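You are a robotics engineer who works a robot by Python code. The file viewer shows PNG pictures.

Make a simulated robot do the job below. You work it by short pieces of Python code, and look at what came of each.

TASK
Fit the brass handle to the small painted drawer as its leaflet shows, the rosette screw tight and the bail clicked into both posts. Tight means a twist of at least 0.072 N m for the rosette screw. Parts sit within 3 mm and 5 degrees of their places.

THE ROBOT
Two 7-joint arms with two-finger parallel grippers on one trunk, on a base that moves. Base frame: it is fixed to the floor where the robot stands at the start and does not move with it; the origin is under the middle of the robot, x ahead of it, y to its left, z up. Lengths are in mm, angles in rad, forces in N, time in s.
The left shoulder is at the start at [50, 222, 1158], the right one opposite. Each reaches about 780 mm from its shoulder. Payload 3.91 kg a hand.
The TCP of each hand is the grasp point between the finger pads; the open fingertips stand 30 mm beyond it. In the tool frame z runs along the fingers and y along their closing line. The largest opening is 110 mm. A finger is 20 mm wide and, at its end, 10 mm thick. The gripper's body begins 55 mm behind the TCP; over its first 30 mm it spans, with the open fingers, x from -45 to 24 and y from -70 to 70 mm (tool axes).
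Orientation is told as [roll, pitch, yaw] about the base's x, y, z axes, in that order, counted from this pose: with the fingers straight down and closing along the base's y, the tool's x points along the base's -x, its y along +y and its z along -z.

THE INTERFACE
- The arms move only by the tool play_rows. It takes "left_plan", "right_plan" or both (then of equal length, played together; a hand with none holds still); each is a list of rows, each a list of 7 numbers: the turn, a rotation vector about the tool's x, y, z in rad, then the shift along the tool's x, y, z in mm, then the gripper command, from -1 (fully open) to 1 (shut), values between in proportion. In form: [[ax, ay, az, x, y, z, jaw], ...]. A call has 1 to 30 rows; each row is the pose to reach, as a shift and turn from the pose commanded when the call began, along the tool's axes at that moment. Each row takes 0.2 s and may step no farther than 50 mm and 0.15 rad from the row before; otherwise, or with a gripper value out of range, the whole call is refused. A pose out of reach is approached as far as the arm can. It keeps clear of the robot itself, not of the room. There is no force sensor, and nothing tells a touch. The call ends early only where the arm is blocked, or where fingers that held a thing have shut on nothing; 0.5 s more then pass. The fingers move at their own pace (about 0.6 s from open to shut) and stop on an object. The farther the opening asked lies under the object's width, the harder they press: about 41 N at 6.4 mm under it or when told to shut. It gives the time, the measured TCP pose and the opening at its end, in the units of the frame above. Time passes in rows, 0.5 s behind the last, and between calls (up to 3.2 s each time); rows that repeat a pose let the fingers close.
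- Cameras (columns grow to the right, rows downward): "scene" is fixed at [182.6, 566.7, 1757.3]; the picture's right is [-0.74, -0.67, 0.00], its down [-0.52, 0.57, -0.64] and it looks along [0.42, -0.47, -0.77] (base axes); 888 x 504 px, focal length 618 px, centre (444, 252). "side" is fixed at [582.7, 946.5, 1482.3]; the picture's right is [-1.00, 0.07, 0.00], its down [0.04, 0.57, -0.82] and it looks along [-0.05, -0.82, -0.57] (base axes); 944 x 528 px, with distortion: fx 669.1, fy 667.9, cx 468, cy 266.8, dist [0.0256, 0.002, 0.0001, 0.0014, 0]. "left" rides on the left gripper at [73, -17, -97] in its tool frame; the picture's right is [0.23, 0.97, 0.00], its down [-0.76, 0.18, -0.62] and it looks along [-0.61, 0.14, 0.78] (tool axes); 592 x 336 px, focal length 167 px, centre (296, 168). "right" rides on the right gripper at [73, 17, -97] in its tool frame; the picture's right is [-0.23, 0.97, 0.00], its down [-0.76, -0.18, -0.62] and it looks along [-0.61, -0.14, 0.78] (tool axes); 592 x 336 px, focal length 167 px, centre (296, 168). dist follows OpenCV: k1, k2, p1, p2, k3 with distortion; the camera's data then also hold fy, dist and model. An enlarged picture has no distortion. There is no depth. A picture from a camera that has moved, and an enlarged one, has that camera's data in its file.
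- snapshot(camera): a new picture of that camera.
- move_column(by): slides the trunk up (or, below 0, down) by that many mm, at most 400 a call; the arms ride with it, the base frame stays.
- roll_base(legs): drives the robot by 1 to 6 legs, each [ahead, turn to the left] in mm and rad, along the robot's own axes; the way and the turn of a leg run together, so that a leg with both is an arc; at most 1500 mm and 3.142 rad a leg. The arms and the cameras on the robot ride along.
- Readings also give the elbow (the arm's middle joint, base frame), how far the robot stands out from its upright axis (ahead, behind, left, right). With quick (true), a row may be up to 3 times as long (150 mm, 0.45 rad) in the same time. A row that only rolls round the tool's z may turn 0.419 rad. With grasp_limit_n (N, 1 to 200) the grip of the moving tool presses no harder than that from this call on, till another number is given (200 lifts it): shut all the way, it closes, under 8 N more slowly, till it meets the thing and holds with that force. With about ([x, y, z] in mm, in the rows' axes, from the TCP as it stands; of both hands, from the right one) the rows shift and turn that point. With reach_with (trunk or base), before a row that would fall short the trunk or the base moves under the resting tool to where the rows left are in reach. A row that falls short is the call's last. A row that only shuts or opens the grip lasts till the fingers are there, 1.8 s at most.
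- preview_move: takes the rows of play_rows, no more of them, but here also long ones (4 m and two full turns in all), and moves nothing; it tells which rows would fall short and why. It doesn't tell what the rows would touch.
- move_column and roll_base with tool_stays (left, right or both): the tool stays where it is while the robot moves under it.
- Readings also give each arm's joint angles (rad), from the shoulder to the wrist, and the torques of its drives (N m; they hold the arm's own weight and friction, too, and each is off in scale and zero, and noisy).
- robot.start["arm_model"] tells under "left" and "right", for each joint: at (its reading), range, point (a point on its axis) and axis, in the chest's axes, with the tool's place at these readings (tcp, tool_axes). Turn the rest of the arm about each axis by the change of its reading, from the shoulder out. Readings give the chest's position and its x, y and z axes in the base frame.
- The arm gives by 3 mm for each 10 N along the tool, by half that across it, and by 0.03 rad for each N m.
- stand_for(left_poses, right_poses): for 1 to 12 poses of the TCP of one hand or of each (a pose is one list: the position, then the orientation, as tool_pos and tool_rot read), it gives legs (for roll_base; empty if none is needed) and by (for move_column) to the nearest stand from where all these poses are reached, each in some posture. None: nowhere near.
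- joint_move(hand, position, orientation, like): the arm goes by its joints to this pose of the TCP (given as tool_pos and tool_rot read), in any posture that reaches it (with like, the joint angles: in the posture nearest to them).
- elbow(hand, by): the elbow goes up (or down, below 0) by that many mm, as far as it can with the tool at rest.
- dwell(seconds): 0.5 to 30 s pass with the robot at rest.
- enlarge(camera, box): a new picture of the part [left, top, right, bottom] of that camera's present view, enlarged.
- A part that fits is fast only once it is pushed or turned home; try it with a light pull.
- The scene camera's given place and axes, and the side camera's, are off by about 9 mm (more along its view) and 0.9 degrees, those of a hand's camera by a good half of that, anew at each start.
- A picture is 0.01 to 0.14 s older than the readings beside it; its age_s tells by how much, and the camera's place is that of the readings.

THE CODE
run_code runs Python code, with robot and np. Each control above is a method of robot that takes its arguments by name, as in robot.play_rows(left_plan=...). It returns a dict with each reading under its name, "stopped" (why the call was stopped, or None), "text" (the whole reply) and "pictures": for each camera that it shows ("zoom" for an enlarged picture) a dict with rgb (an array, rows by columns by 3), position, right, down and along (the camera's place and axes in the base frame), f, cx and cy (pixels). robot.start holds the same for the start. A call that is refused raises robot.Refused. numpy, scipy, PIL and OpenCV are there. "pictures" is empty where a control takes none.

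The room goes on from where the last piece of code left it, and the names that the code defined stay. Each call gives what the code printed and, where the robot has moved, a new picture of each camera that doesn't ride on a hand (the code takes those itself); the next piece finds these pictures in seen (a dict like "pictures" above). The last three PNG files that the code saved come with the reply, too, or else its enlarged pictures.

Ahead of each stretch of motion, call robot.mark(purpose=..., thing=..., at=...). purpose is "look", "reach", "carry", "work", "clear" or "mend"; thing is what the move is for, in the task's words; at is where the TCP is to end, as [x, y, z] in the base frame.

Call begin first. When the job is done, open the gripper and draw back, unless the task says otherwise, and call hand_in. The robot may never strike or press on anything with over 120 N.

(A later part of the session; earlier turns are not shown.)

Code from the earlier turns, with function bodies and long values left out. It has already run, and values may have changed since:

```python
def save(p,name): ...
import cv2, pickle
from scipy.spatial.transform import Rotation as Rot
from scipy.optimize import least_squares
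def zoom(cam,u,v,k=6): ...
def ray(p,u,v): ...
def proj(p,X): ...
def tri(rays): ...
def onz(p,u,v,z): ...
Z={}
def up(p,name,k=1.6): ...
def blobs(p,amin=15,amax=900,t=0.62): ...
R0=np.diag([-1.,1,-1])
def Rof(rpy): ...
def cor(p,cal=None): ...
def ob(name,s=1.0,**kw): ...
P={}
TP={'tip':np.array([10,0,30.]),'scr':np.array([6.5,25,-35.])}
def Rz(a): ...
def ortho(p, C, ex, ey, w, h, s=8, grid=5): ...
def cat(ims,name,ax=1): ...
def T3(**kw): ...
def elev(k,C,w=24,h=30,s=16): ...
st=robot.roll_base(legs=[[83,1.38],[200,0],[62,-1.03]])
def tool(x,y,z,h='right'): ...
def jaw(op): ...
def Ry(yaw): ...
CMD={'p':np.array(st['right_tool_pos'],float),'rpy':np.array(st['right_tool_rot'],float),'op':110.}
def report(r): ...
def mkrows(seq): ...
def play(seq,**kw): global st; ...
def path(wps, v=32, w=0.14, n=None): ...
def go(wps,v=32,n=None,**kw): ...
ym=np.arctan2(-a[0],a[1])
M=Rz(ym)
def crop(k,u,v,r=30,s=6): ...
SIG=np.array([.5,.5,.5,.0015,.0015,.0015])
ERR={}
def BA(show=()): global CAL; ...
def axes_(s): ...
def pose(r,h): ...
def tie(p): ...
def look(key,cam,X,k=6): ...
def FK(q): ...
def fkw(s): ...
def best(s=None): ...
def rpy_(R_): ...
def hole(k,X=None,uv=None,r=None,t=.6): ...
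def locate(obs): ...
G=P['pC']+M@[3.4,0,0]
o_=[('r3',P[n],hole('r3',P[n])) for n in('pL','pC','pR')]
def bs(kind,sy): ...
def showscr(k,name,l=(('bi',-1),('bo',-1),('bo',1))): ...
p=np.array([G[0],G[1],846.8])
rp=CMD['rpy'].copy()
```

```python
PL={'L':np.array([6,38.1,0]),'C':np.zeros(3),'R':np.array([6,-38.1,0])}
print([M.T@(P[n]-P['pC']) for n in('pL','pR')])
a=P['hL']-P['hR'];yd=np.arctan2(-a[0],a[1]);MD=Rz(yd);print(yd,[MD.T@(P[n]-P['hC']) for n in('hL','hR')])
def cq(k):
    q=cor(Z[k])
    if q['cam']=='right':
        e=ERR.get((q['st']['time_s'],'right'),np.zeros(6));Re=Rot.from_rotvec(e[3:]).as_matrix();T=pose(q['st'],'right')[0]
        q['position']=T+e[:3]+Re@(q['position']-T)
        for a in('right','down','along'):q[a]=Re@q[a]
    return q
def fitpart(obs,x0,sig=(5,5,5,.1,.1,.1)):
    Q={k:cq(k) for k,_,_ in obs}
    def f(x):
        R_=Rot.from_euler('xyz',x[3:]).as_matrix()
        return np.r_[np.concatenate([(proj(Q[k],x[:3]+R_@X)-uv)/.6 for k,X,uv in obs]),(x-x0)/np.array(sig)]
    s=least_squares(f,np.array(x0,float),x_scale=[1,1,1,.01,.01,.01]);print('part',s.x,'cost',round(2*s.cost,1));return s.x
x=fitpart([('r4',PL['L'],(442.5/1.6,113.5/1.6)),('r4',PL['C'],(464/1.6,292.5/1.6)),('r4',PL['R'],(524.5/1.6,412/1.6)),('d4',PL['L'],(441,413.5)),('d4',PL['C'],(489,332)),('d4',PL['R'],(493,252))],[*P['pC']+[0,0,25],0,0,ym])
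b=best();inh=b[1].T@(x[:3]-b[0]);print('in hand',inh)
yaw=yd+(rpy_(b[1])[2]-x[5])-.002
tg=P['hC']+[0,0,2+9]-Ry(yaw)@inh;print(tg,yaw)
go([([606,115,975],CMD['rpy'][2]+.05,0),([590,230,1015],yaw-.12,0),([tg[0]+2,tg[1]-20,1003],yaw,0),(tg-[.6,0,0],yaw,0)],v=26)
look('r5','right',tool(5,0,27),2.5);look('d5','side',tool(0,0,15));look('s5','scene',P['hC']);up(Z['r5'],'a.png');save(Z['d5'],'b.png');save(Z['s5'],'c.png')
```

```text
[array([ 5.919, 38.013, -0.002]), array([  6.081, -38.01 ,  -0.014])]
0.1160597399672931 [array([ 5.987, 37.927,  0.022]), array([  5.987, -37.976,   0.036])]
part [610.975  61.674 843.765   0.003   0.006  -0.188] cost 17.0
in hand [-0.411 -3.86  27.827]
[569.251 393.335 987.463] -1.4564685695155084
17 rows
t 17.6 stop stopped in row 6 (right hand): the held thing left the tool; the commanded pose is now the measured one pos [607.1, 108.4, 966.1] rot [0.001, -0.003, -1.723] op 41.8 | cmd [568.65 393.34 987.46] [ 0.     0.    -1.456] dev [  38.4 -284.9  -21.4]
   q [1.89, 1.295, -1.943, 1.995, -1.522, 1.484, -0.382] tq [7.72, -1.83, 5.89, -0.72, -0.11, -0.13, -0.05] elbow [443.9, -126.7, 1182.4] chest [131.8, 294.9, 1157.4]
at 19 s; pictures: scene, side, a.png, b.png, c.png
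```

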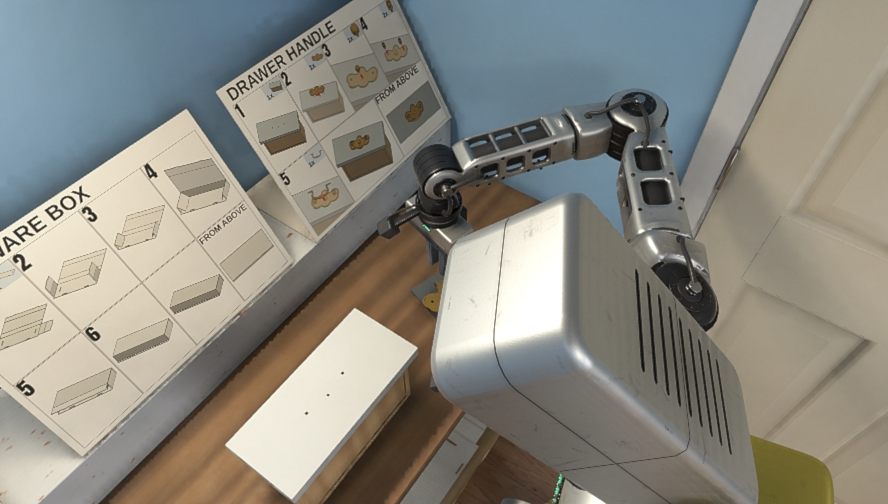

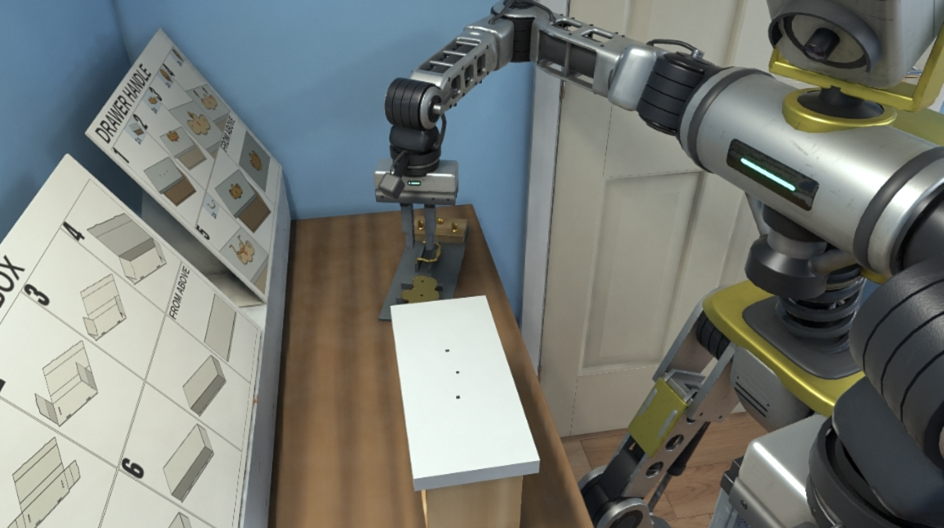

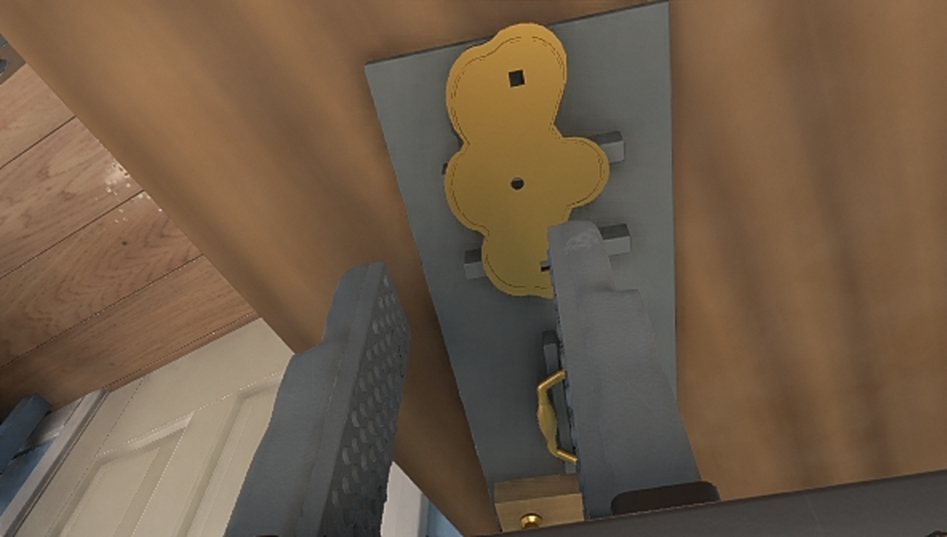

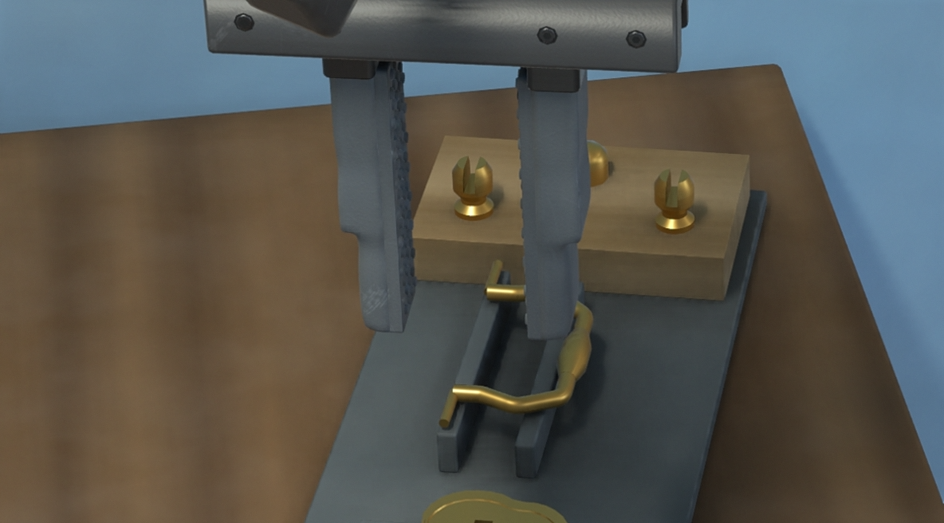

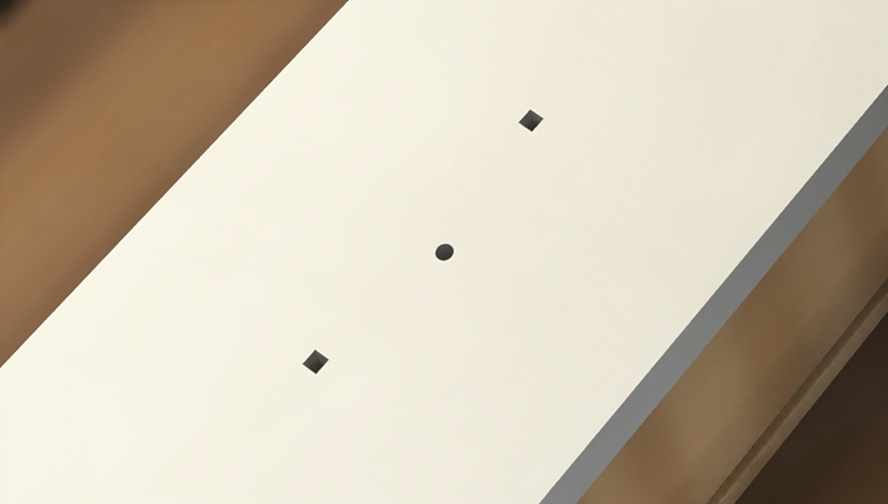

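```python
CMD['p']=best()[0];CMD['rpy']=rpy_(best()[1]);CMD['op']=41.8
look('r5b','right',[612,84,818],4);look('d5b','side',[612,70,820]);look('s5b','scene',[612,100,818])
up(Z['r5b'],'a.png',2);save(Z['d5b'],'b.png');save(Z['s5b'],'c.png')
print(blobs(Z['r5b'],20));print(blobs(Z['d5b'],30));print(blobs(Z['s5b'],30));print(robot.snapshot(camera='right')['text'])
```

```text
[(147.0, 65.6, 22, 11, 4), (293.2, 81.5, 220, 16, 17), (221.3, 171.7, 37, 6, 12), (294.2, 187.5, 106, 12, 12), (245.8, 259.0, 131, 9, 19), (323.8, 271.9, 57, 12, 7), (241.1, 315.1, 456, 17, 48)]
[(555.4, 47.9, 60, 6, 20), (532.7, 81.2, 79, 19, 7), (482.5, 192.4, 141, 19, 9), (417.4, 225.4, 649, 36, 31), (479.0, 276.3, 155, 18, 11), (386.3, 314.0, 685, 37, 29)]
[(403.7, 27.9, 476, 11, 56), (386.9, 255.6, 217, 22, 19), (410.6, 323.8, 372, 28, 25)]
taken
at 19 s; pictures: a.png, b.png, c.png
```

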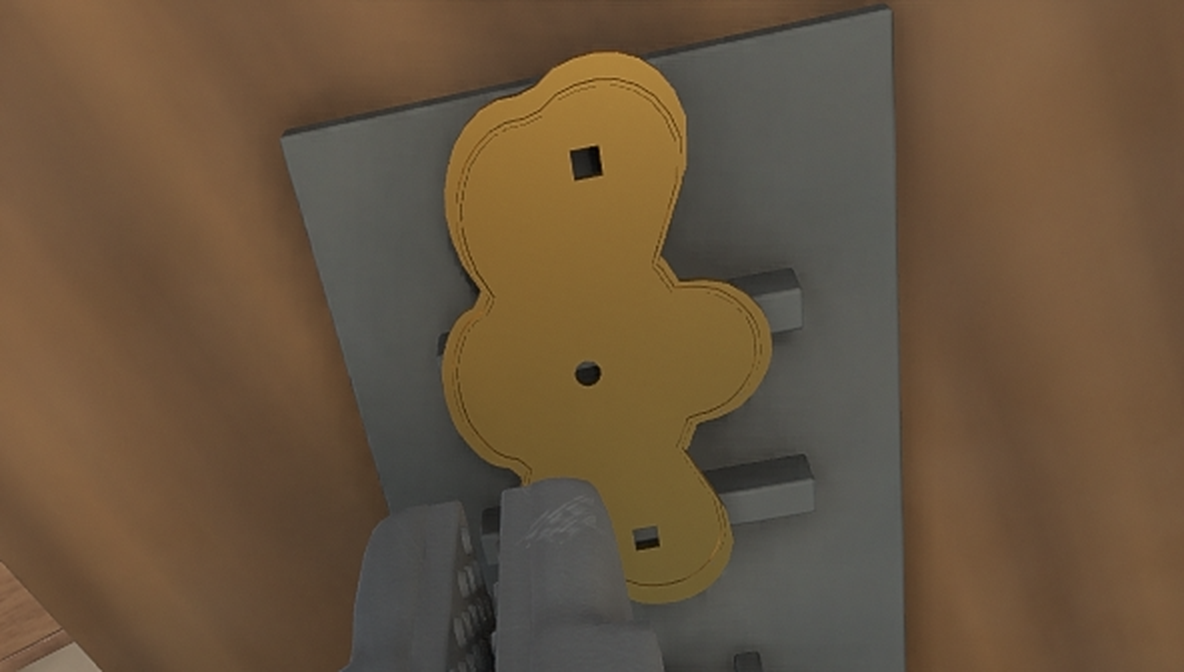

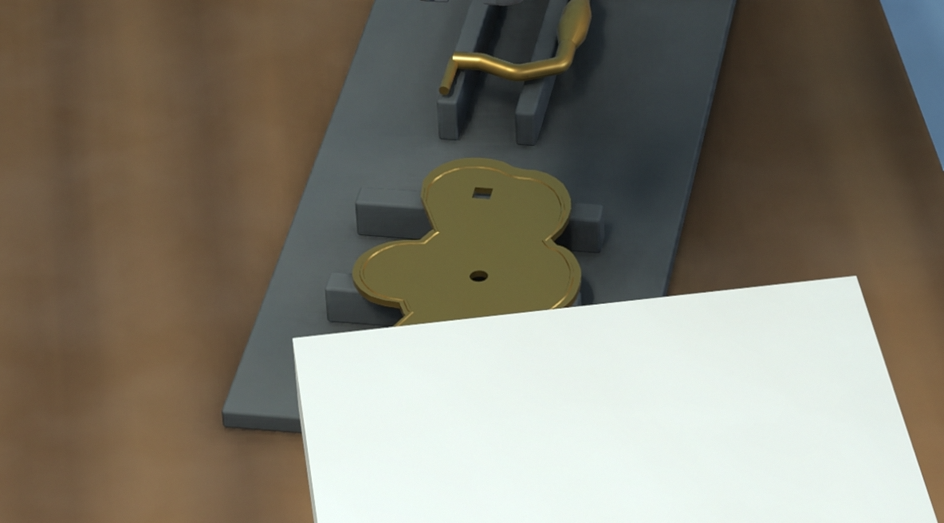

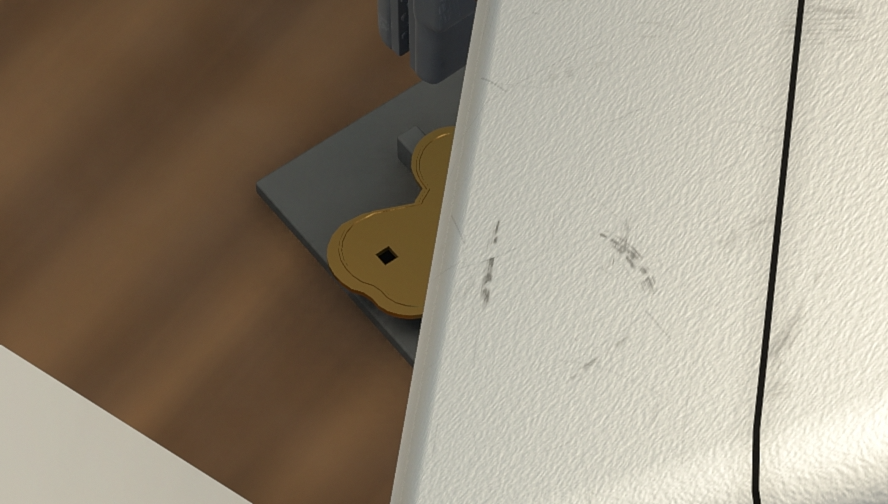

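```python
xp=fitpart([('r5b',PL['L'],(293.2,81.5)),('r5b',PL['C'],(294,187)),('r5b',PL['R'],(323.3,269)),('d5b',PL['C'],(479,276.3)),('d5b',PL['R'],(482.3,193.3)),('s5b',PL['L'],(386.9,255.6))],[608,75,819.8,0,0,ym])
print(M.T@(xp[:3]-P['pC']))
cat([ortho(Z['r3'],P['pC'],M[:,0],M[:,1],90,150,7),ortho(Z['r5b'],P['pC']-[0,0,2],M[:,0],M[:,1],90,150,7)],'a.png')
```

```text
part [609.674  77.187 819.779   0.012  -0.046  -0.184] cost 9.2
[-3.844 15.932  0.017]
at 19 s; pictures: a.png
```

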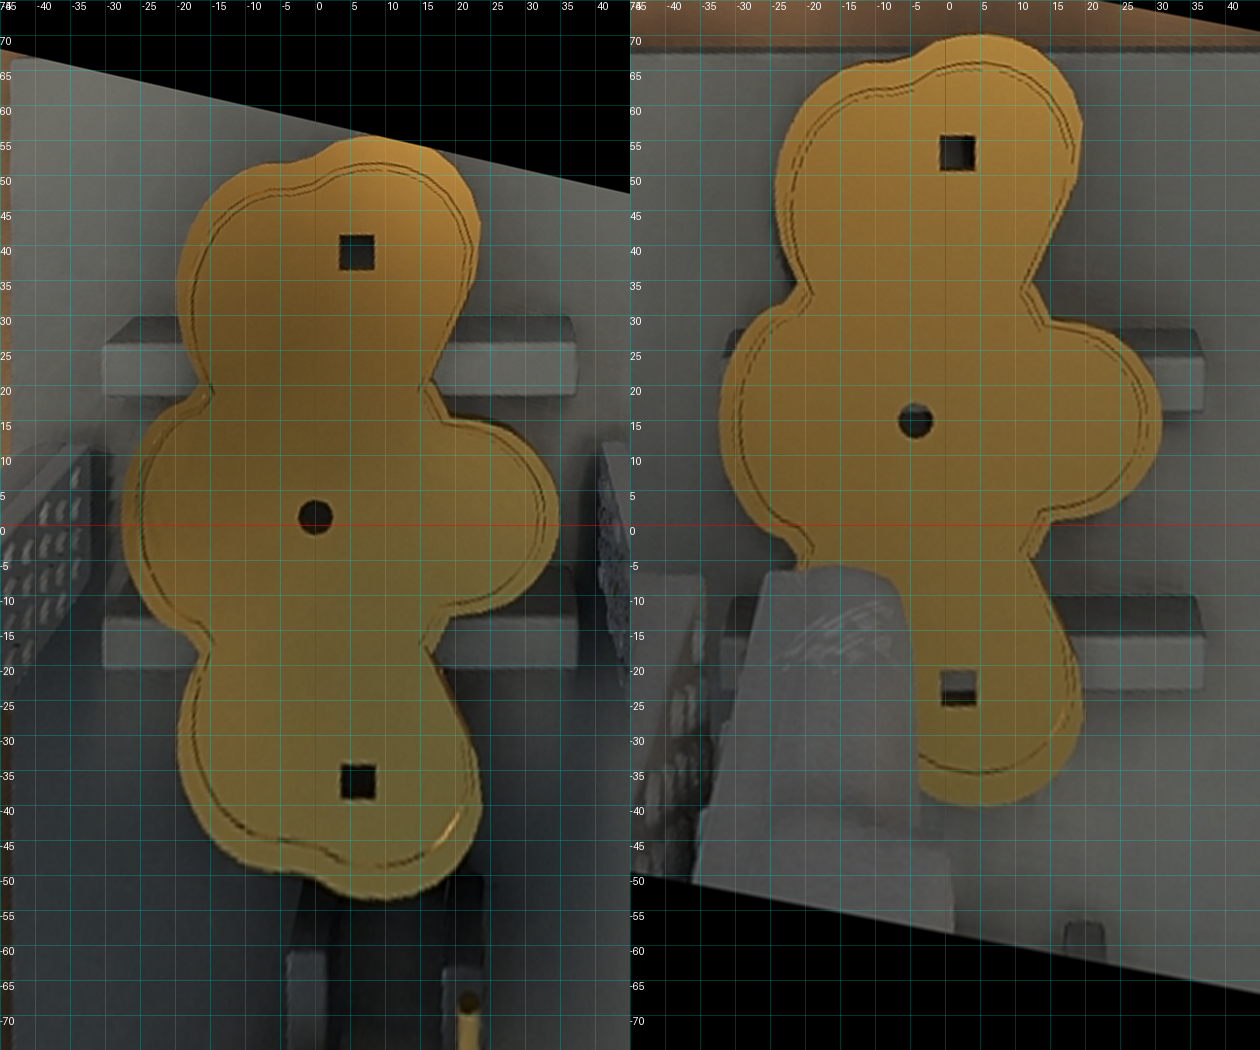

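```python
def mat(x,y,z): v=P['pC']+M@[x,y,0]; return np.array([v[0],v[1],z])
yp=ym-np.pi/2;CMD['op']=27.5
robot.mark(purpose='mend',thing='brass handle backplate',at=[*map(float,mat(0.8,61.4,843))])
go([(mat(0.8,80,880),yp,27.5),(mat(0.8,81.5,843),yp,27.5)],v=25)
look('r6','right',tool(-5,0,27),2.5);up(Z['r6'],'a.png')
cat([ortho(Z['r6'],P['pC']+M@[0,50,0],M[:,0],M[:,1],90,100,7)],'b.png');print(M.T@(best()[0]-P['pC']))
```

```text
7 rows
t 21.3 stop None pos [626.4, 142.2, 844.0] rot [0.0, -0.007, -1.757] op 27.1 | cmd [626.59 140.71 843.  ] [ 0.    0.   -1.76] dev [-0.2  1.5  1. ]
   q [1.621, 1.082, -2.058, 1.815, -1.662, 1.143, -0.281] tq [9.11, 0.06, 5.52, 0.29, -0.13, -0.08, 0.01] elbow [492.8, -81.7, 1154.9] chest [131.7, 295.0, 1157.3]
[-0.802 82.984 23.961]
at 21 s; pictures: scene, side, a.png, b.png
```

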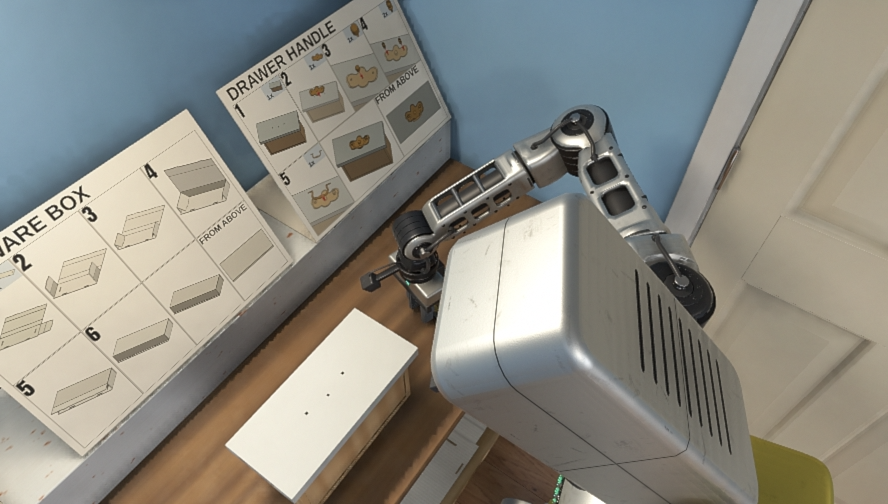

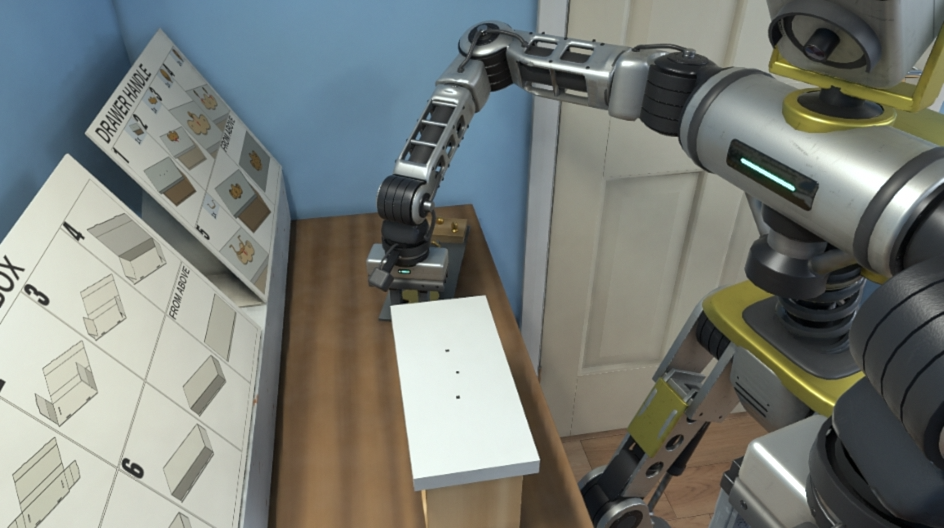

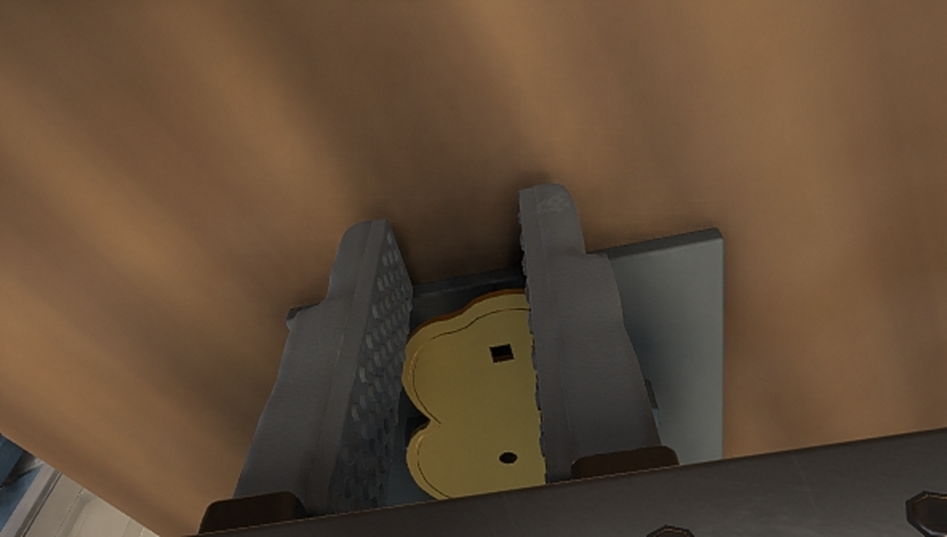

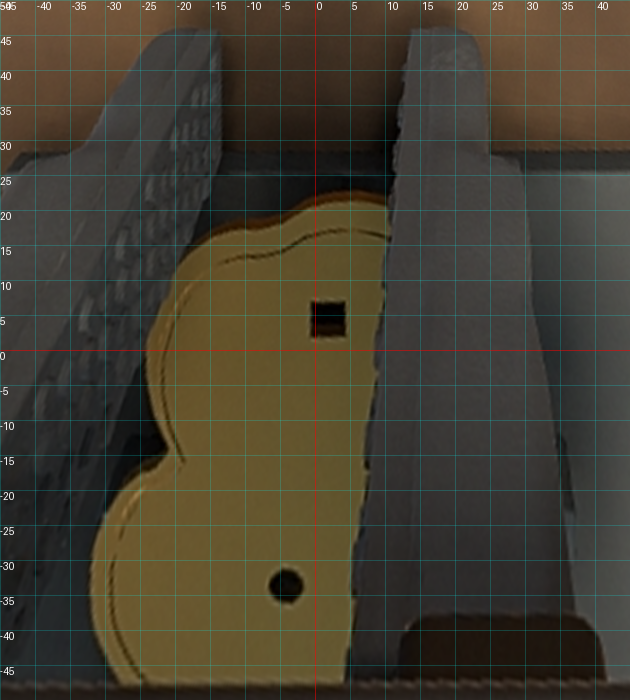

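```python
def anchor(rot=False):
    CMD['p']=best()[0].copy()
    if rot:
        r=rpy_(best()[1]);r[2]=CMD['rpy'][2]+(r[2]-CMD['rpy'][2]+np.pi)%(2*np.pi)-np.pi;CMD['rpy']=r
anchor(True)
go([(mat(0.5,76,843),yp,27.5),(mat(0.5,61,843),yp,27.5)],v=5)
robot.mark(purpose='mend',thing='brass handle backplate',at=[*map(float,mat(-.6,.5,843))])
go([(mat(0.5,64,847),yp,32),(mat(0.5,60,862),yp,50),(mat(-.6,25,866),yp,76),(mat(-.6,1,858),yp,76)],v=14)
look('r7','right',tool(5,0,37),2.5);up(Z['r7'],'a.png');look('d7','side',tool(0,0,15));save(Z['d7'],'b.png')
print(blobs(Z['r7'],40),blobs(Z['d7'],60))
```

```text
6 rows
t 22.9 stop None pos [623.7, 118.7, 842.3] rot [-0.003, 0.006, -1.765] op 27.1 | cmd [622.43 120.63 843.  ] [ 0.    0.   -1.76] dev [ 1.3 -1.9 -0.7]
   q [1.62, 1.157, -2.058, 1.829, -1.667, 1.133, -0.332] tq [8.88, 0.03, 5.28, 0.3, -0.09, 0.05, 0.04] elbow [476.5, -96.4, 1154.7] chest [131.7, 295.0, 1157.3]
8 rows
t 24.7 stop None pos [612.4, 61.2, 857.2] rot [-0.003, 0.008, -1.765] op 76.2 | cmd [610.05  61.91 858.  ] [ 0.    0.   -1.76] dev [ 2.4 -0.7 -0.8]
   q [1.649, 1.36, -2.044, 1.89, -1.679, 1.185, -0.473] tq [6.97, -0.42, 5.54, 0.3, -0.04, -0.07, -0.03] elbow [430.8, -139.7, 1152.9] chest [131.7, 294.9, 1157.3]
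[(272.7, 77.5, 268, 20, 19), (284.7, 184.8, 126, 14, 12), (196.2, 207.0, 289, 20, 29), (321.3, 258.7, 106, 14, 11)] [(674.4, 19.2, 171, 7, 34), (423.1, 28.5, 266, 65, 8), (665.4, 51.3, 168, 7, 34), (540.0, 72.4, 174, 18, 15), (619.4, 78.5, 164, 18, 14), (282.7, 87.6, 654, 59, 15), (495.9, 117.1, 759, 30, 42), (560.9, 131.2, 68, 7, 20), (477.3, 159.9, 435, 35, 22), (517.9, 185.4, 108, 15, 14), (330.9, 193.0, 92, 14, 14), (525.3, 208.4, 421, 38, 23), (496.9, 243.5, 176, 20, 11), (492.5, 324.5, 151, 18, 11), (396.0, 352.6, 463, 42, 22)]
at 25 s; pictures: scene, side, a.png, b.png
```

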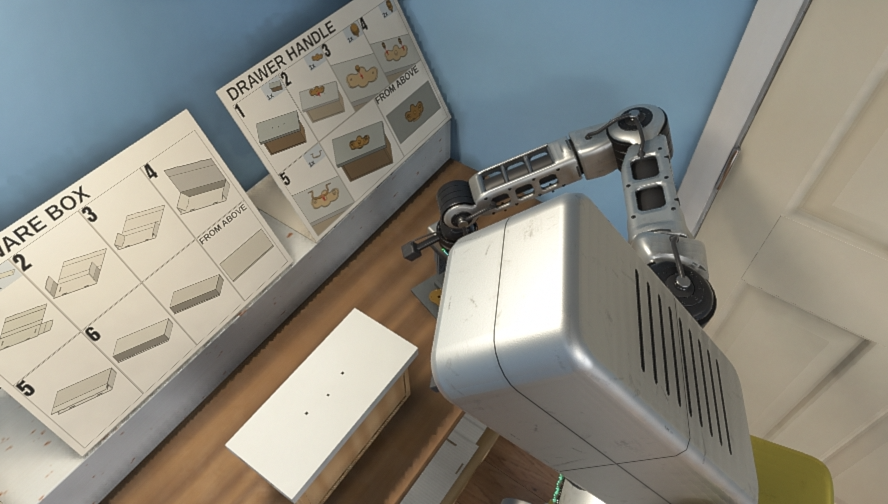

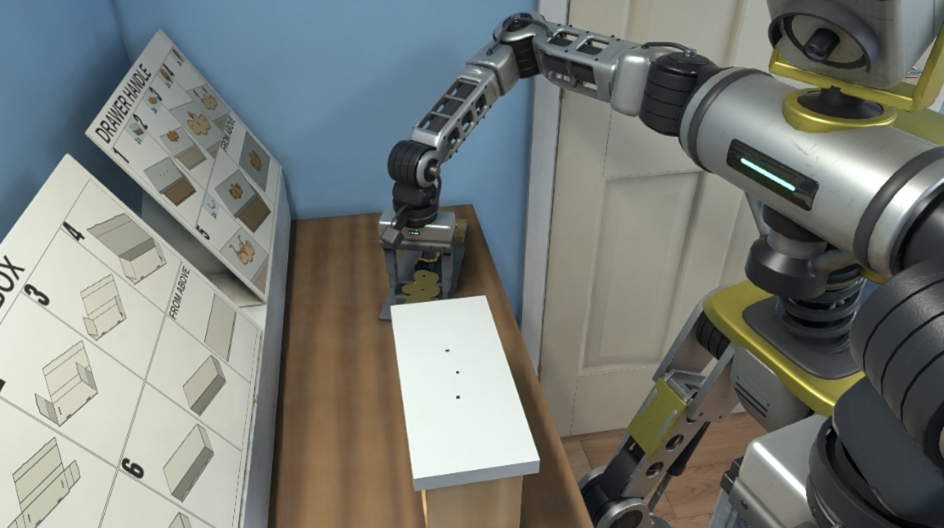

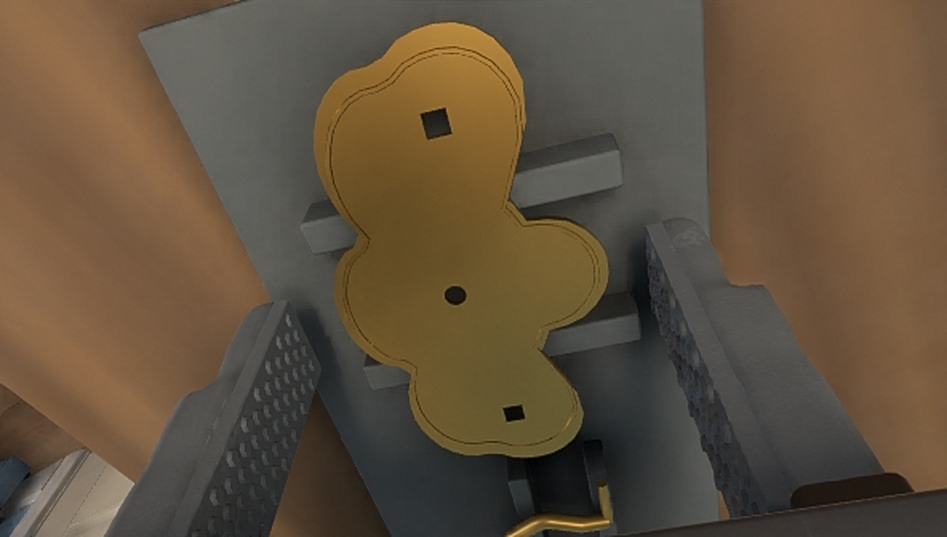

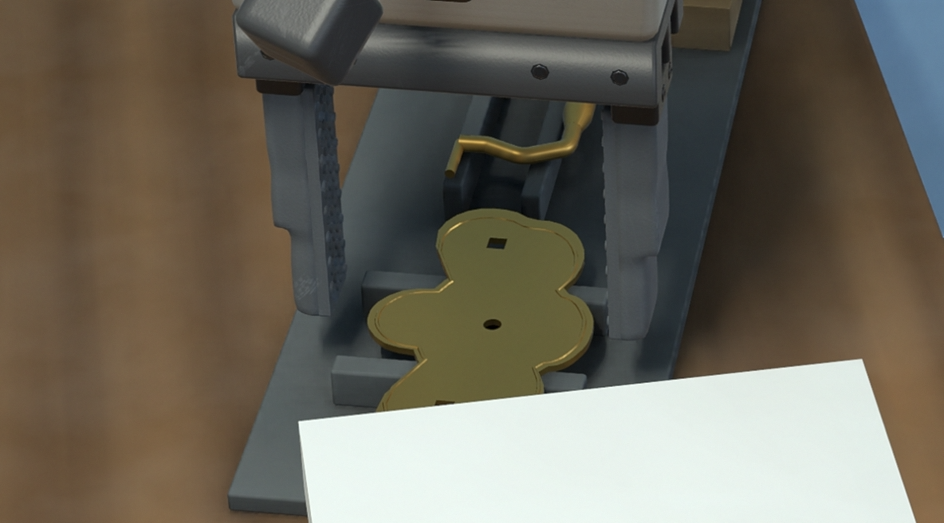

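```python
locate([('d7',bs('bi',-1),(540,72)),('d7',bs('bo',-1),(619.4,77.7))])
xp=fitpart([('r7',PL['L'],(272.7,77.5)),('r7',PL['C'],(284.7,184.8)),('r7',PL['R'],(321.3,258.7)),('d7',PL['C'],(492.5,324.5)),('d7',PL['R'],(496.9,243.5))],[607,60,819.8,0,0,ym],sig=(5,5,.3,.003,.003,.1))
anchor();CMD['rpy']=CMD['rpy']+[-.003,.006,-.003]
yp=xp[5]-np.pi/2;G=xp[:3]+Rz(xp[5])@[3.5,0,0];p=np.array([G[0],G[1],842.6])
robot.mark(purpose='mend',thing='brass handle backplate',at=[*map(float,p)])
seq=path([(p,yp,69)],v=7);play(seq+[(p,seq[-1][1],0)],grasp_limit_n=22)
look('r8a','right',tool(5,0,24),2.5)
robot.mark(purpose='carry',thing='brass handle backplate',at=[569,393,979])
if 55<st['right_opening']<66: go([(p+[0,0,15],yp,0)],v=8)
look('r8','right',tool(5,0,24),2.5);look('d8','side',tool(0,0,5));up(Z['r8'],'a.png');save(Z['d8'],'b.png')
for k in('r8a','r8'):print(blobs(Z[k],40),Z[k]['cx'],Z[k]['cy'])
```

```text
located [611.671  62.145 856.541] [-0.002  0.008 -1.766] cost 1.5 fk [611.142  61.397 855.372]
part [607.528  62.04  820.039   0.     -0.     -0.194] cost 3.8
t 26.1 stop None pos [611.0, 58.7, 842.4] rot [0.004, 0.001, -1.767] op 61.0 | cmd [610.96  61.36 842.6 ] [ 0.     0.    -1.765] dev [ 0.  -2.7 -0.2]
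   q [1.618, 1.351, -2.056, 1.881, -1.707, 1.147, -0.463] tq [7.15, -0.74, 5.41, 0.32, -0.02, -0.01, -0.02] elbow [431.2, -134.9, 1150.0] chest [131.7, 295.0, 1157.3]
2 rows
t 26.9 stop None pos [610.6, 58.0, 858.7] rot [0.004, 0.001, -1.767] op 61.0 | cmd [610.96  61.36 857.6 ] [ 0.     0.    -1.765] dev [-0.4 -3.4  1.1]
   q [1.646, 1.374, -2.03, 1.904, -1.691, 1.199, -0.469] tq [7.58, -0.62, 5.94, 0.33, 0.03, 0.02, -0.03] elbow [428.0, -139.5, 1152.6] chest [131.7, 295.0, 1157.3]
[(271.1, 64.6, 334, 22, 22), (333.8, 88.9, 174, 18, 18), (382.2, 136.9, 101, 12, 18), (285.0, 181.0, 141, 14, 12), (324.9, 258.4, 119, 14, 11), (582.8, 332.0, 71, 18, 8)] 304.7 223.0
[(271.0, 64.4, 326, 22, 22), (381.9, 138.4, 83, 12, 15), (285.0, 181.0, 141, 14, 12), (352.8, 213.4, 253, 18, 30), (377.5, 259.3, 316, 20, 35), (324.9, 258.3, 120, 15, 11), (331.7, 318.1, 53, 8, 14), (582.7, 332.2, 72, 18, 8)] 304.7 223.0
at 27 s; pictures: scene, side, a.png, b.png
```

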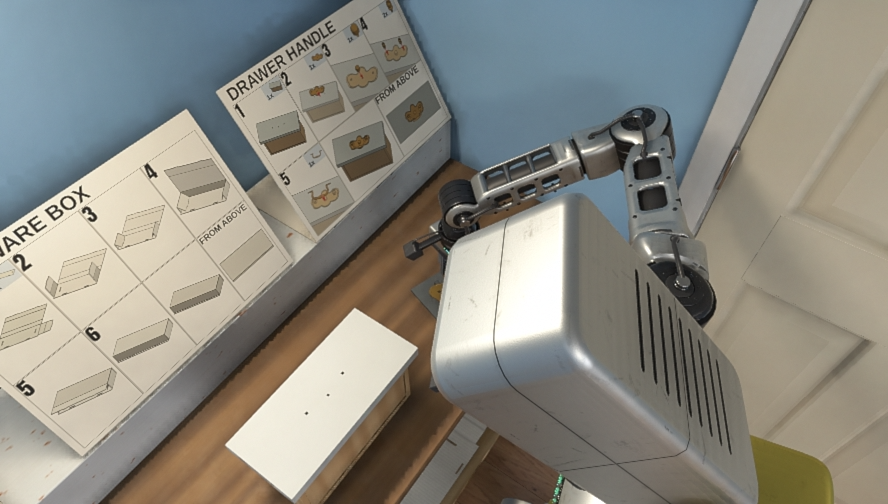

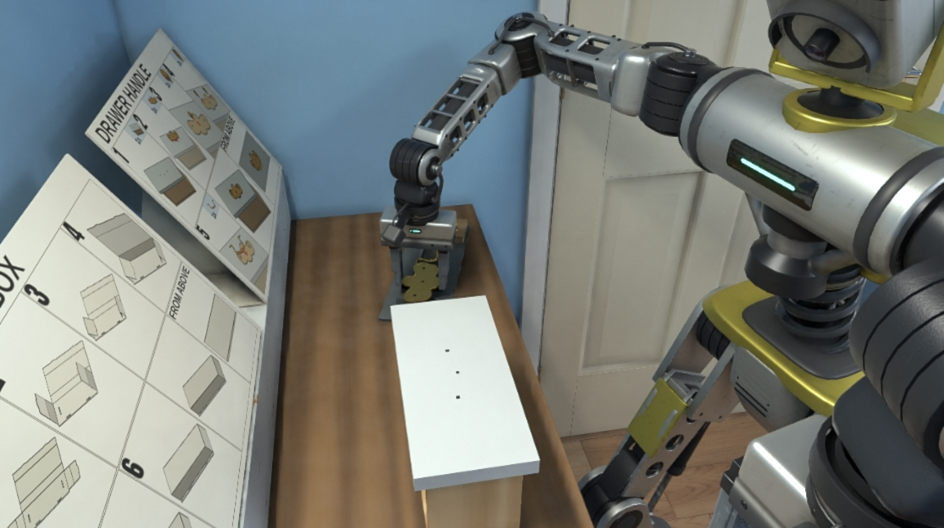

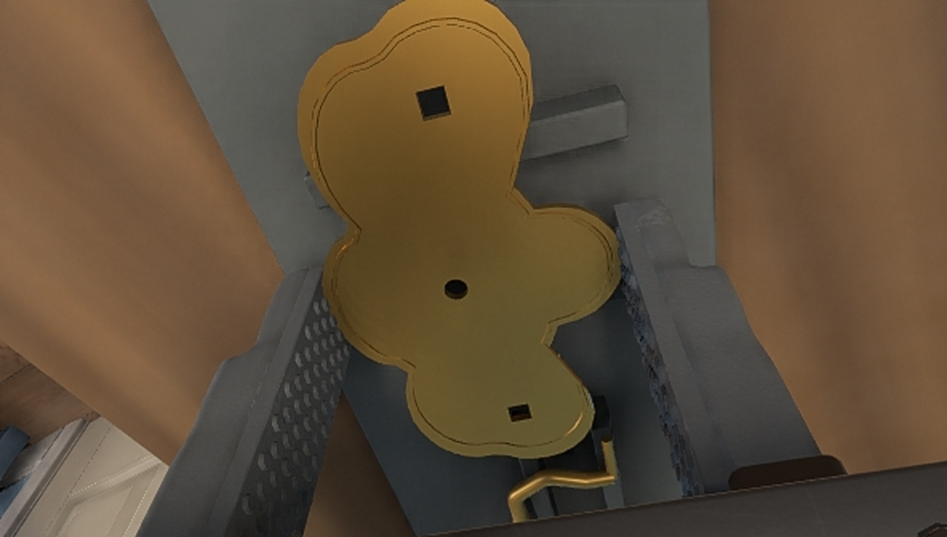

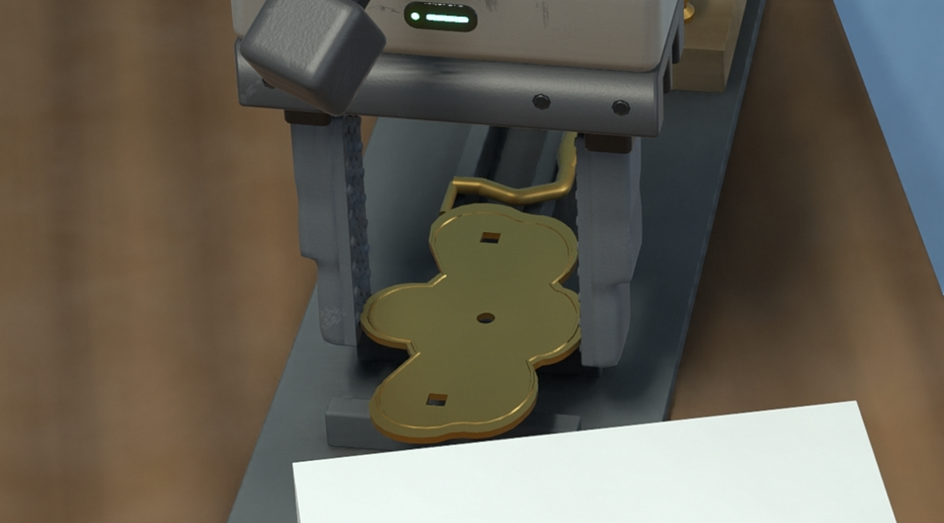

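```python
locate([('d8',bs('bi',-1),(541.5,101.5)),('d8',bs('bo',-1),(621,107.5))])
x=fitpart([('r8a',PL['L'],(271.1,64.6)),('r8',PL['L'],(271.1,64.6)),('r8',PL['C'],(285,181)),('r8',PL['R'],(324.9,258.4)),('d8',PL['L'],(437,400)),('d8',PL['C'],(485.7,318)),('d8',PL['R'],(490.3,237.7))][1:],[607,62,835,0,0,ym])
b=best();inh=b[1].T@(x[:3]-b[0]);print('in hand',inh)
yaw=yd+(rpy_(b[1])[2]-x[5])
tg=P['hC']-Ry(yaw)@inh;tg[2]=P['hC'][2]+30+7;print(tg,yaw)
CMD['p']=CMD['p']+[0,-1.3,0]
go([([606,100,965],CMD['rpy'][2]+.05,0),([590,220,1012],yaw-.12,0),([tg[0]+2,tg[1]-20,1001],yaw,0),(tg,yaw,0)],v=19)
look('r9','right',tool(5,0,24),2.5);look('d9','side',tool(0,0,15));look('s9','scene',P['hC']);up(Z['r9'],'a.png');save(Z['d9'],'b.png');save(Z['s9'],'c.png')
```

```text
located [610.062  58.649 858.572] [ 0.004  0.001 -1.766] cost 0.7 fk [609.702  59.002 858.444]
part [607.188  61.287 836.073   0.001   0.007  -0.195] cost 2.3
in hand [ 2.017 -3.43  22.485]
[569.104 390.88  985.636] -1.4546717220175467
23 rows
t 31.9 stop None pos [570.1, 390.5, 985.7] rot [0.001, -0.004, -1.459] op 61.0 | cmd [569.1  390.88 985.64] [ 0.     0.    -1.455] dev [ 1.  -0.4  0.1]
   q [1.799, 0.405, -1.803, 1.66, -1.374, 1.419, -0.115] tq [12.23, 0.0, 6.29, -0.71, -0.14, -0.11, 0.05] elbow [547.2, 106.3, 1215.6] chest [131.9, 295.0, 1158.2]
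at 32 s; pictures: scene, side, a.png, b.png, c.png
```

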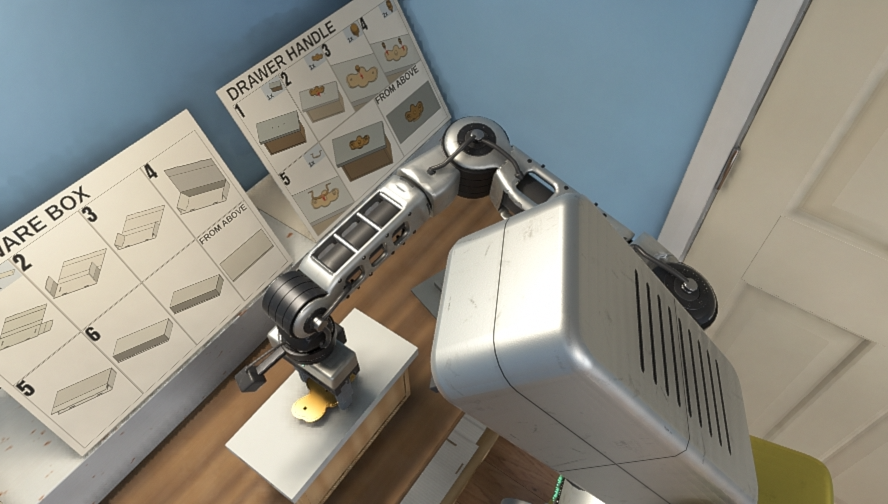

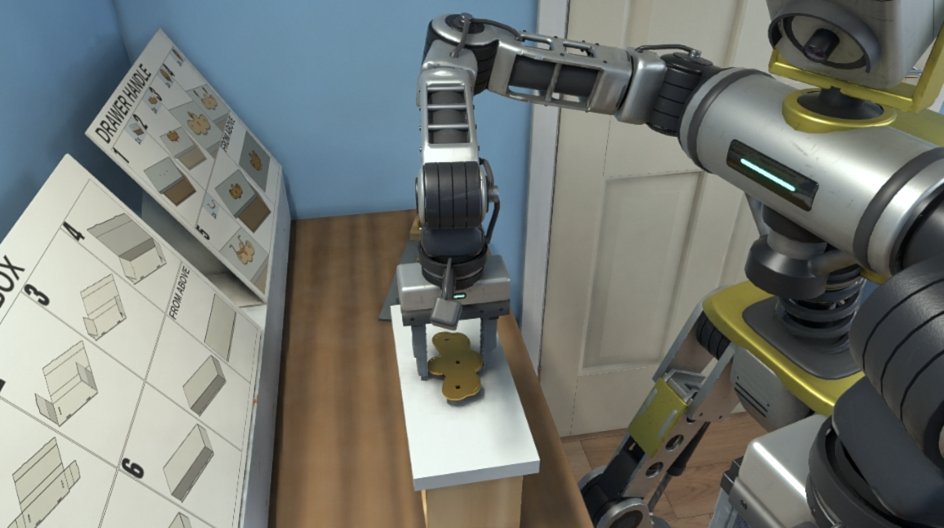

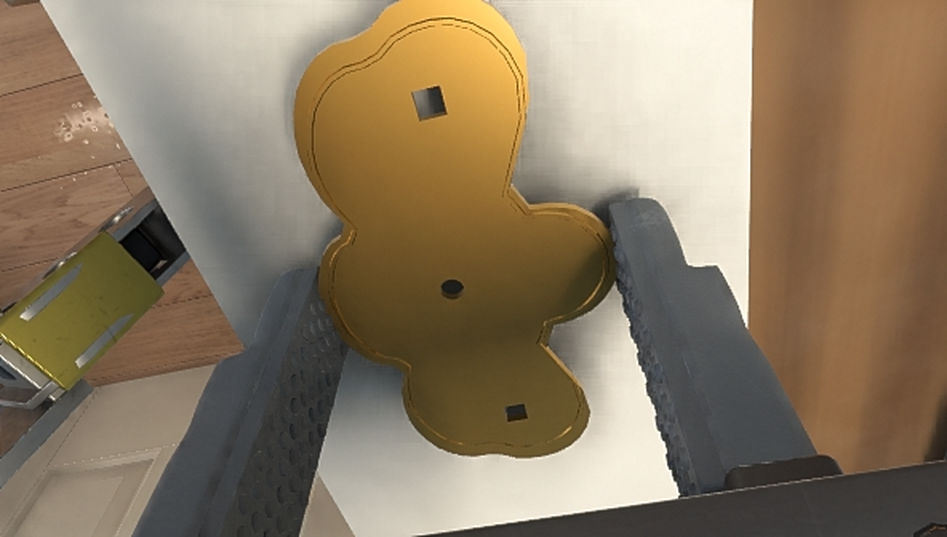

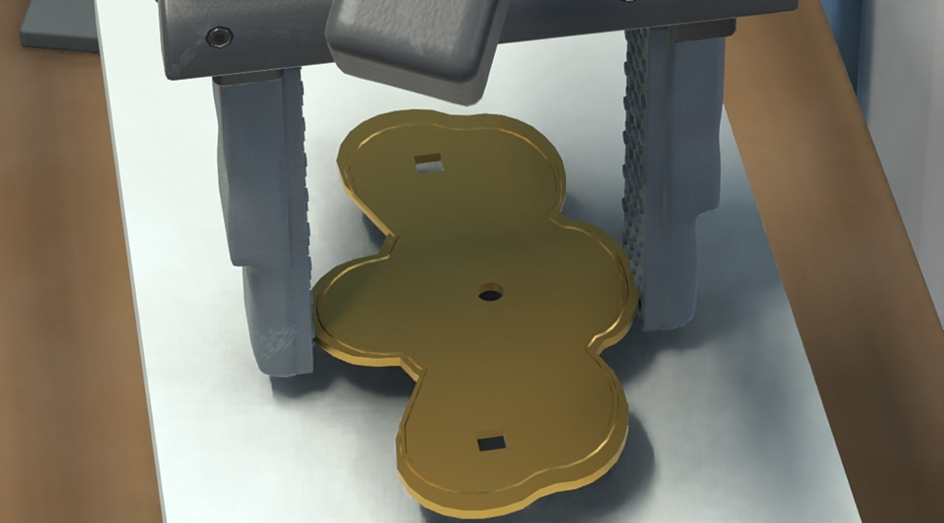

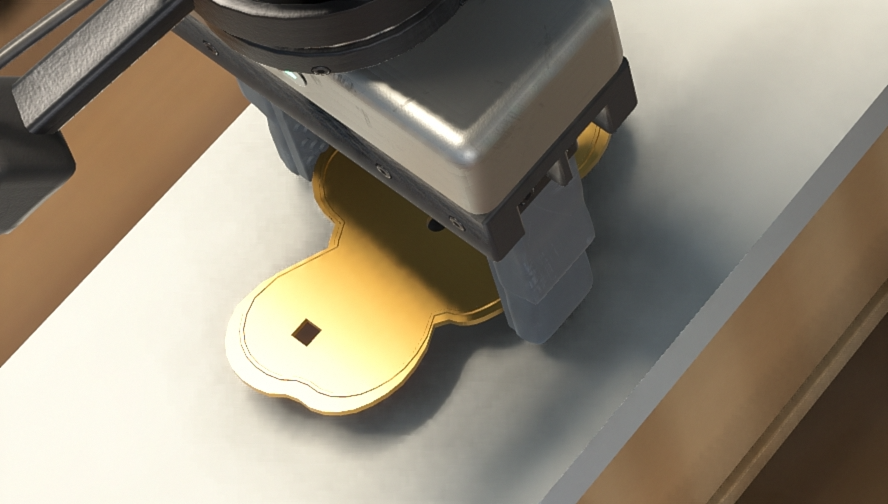

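```python
from scipy.ndimage import map_coordinates,gaussian_filter
def sq(a=5.0,n=10):
    t=(np.arange(n)+.5)/n*.8*a-.4*a;h=np.full(n,a/2);z=np.zeros(n)
    p=np.r_[np.c_[t,h,z],np.c_[t,-h,z],np.c_[h,t,z],np.c_[-h,t,z]];d=np.r_[np.tile([1,0,0],(2*n,1)),np.tile([0,1,0],(2*n,1))];return p,d
def circ(d=4.9,n=40):
    t=np.arange(n)*2*np.pi/n;return np.c_[np.cos(t),np.sin(t),0*t]*d/2,np.c_[-np.sin(t),np.cos(t),0*t]
def edgefit(k,C,R_,shape,uv0=None,r=4):
    q=cq(k);p,d=shape;uv=proj(q,C+p@R_.T);tn=proj(q,C+(p+.01*d)@R_.T)-uv;tn/=np.linalg.norm(tn,axis=1)[:,None];nn=np.c_[-tn[:,1],tn[:,0]]
    c=proj(q,C);uv=uv-c
    if uv0 is None:uv0=c
    g=gaussian_filter(np.log(Z[k]['rgb'].astype(float).mean(2)+20),.6)
    def S(x):return map_coordinates(g,[x[...,1]-.5,x[...,0]-.5],order=1,mode='nearest')
    sh=np.stack(np.meshgrid(np.arange(-r,r+.01,.2),np.arange(-r,r+.01,.2)),-1).reshape(-1,1,2)+np.array(uv0)
    sc=np.sqrt(np.abs(S(uv+sh+nn*.8)-S(uv+sh-nn*.8))).mean(1);i=sc.argmax();return tuple(sh[i,0].round(1))
PL={'L':np.array([6,38,0.]),'C':np.zeros(3),'R':np.array([6,-38,0.])}
def plate(views,x0,guess={},sig=(5,5,5,.1,.1,.1),r=4):
    R_=Rot.from_euler('xyz',x0[3:]).as_matrix();o=[]
    for k,ns in views.items():
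        for n in ns:o.append((k,PL[n],edgefit(k,np.array(x0[:3])+R_@PL[n],R_,circ() if n=='C' else sq(),guess.get(k+n),r)))
    print([(k,tuple(map(float,uv))) for k,_,uv in o]);x=fitpart(o,x0,sig);R_=Rot.from_euler('xyz',x[3:]).as_matrix()
    print('offsets from drawer holes',[(x[:3]+R_@PL[n]-P['h'+n]).round(2) for n in 'LCR'],'dyaw',round(x[5]-yd,4));return x,o
x,o=plate({'d9':'LCR','s9':'L'},[566,392.5,963,0,0,yd],{'d9L':(491,441),'d9C':(490.5,292),'d9R':(428.5,162),'s9L':(307,332)})
look('d9b','side',tool(24,0,-64));showscr('d9b','a.png');showscr('s9','b.png')
for k in('d_holes','s_holes'):print([proj(cor(Z[k]),P[n])-edgefit(k,P[n],MD,circ(4.6) if n=='hC' else sq()) for n in('hL','hC','hR')])
```

```text
[('d9', (490.8, 439.8)), ('d9', (490.5, 291.8)), ('d9', (428.5, 162.6)), ('s9', (306.4, 332.4))]
part [565.368 391.756 963.549  -0.007  -0.008   0.112] cost 1.7
offsets from drawer holes [array([ 0.08, -0.66, 14.69]), array([-0.1 , -0.73, 14.91]), array([-0.25, -0.8 , 15.18])] dyaw -0.0045
[array([619.369, 242.944]), array([736.912, 229.922]), array([208.404, 288.206])]
[array([381.716, 173.222]), array([455.15 , 225.562]), array([140.298,   0.892])]
[array([-1.649,  0.808]), array([-0.185,  0.201]), array([-1.641,  0.395])]
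[array([0.369, 1.975]), array([-0.022,  0.038]), array([0.197, 1.994])]
at 32 s; pictures: a.png, b.png
```

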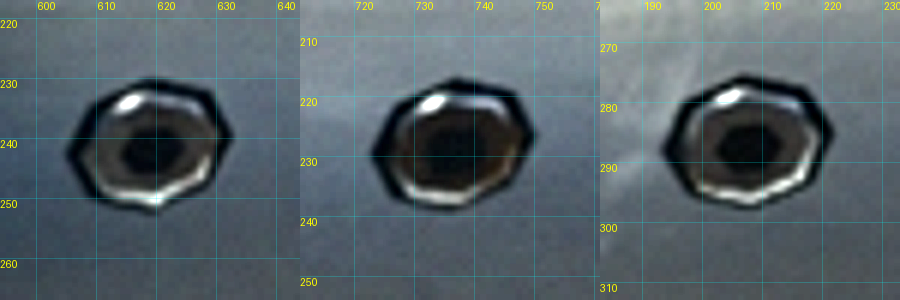

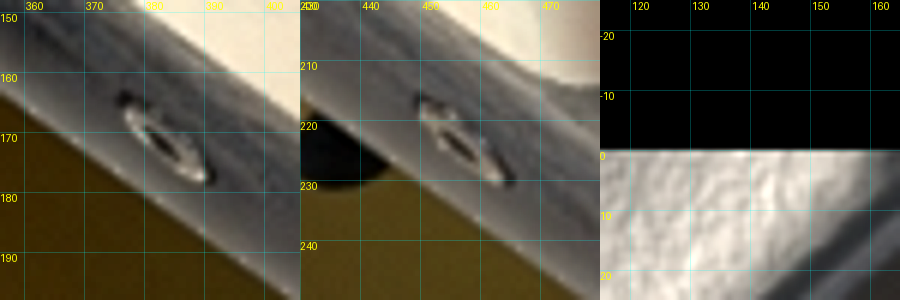

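```python
ob(('right','bi',1,-1),.8,d9b=(619,241.2),s9=(383.5,171));ob(('right','bo',1,-1),.8,d9b=(736.5,228),s9=(457,223.5));ob(('right','bo',1,1),.8,d9b=(207.7,286.7))
def nudge(d,dy=0,n=2,op=None,dr=(0,0),**kw):
    p0=CMD['p'].copy();r0=CMD['rpy'].copy();o=CMD['op'] if op is None else op
    return play([(p0+np.array(d)*(i+1)/n,r0+np.array([dr[0],dr[1],dy])*(i+1)/n,o) for i in range(n)],**kw)
nudge([.1,.73,-6.6],.0045,3)
look('d10','side',P['hC']+[0,0,8]);look('s10','scene',P['hC']);save(Z['d10'],'b.png');save(Z['s10'],'c.png')
x,o=plate({'d10':'LCR','s10':'L'},[565.5,392.5,956.9,0,0,yd],r=7)
```

```text
t 32.8 stop None pos [568.5, 391.8, 978.7] rot [0.002, -0.002, -1.449] op 61.0 | cmd [569.2  391.61 979.04] [ 0.    0.   -1.45] dev [-0.7  0.2 -0.3]
   q [1.787, 0.405, -1.808, 1.66, -1.386, 1.407, -0.122] tq [12.52, -0.11, 5.99, -0.99, -0.06, -0.07, -0.04] elbow [551.7, 105.0, 1212.2] chest [132.0, 295.0, 1158.2]
[('d10', (475.7, 408.1)), ('d10', (473.4, 259.8)), ('d10', (410.2, 131.3)), ('s10', (311.3, 347.9))]
part [565.304 392.228 956.995  -0.004   0.011   0.121] cost 0.9
offsets from drawer holes [array([-0.35, -0.18,  8.12]), array([-0.16, -0.26,  8.36]), array([ 0.05, -0.23,  8.4 ])] dyaw 0.0051
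at 33 s; pictures: scene, side, b.png, c.png
```

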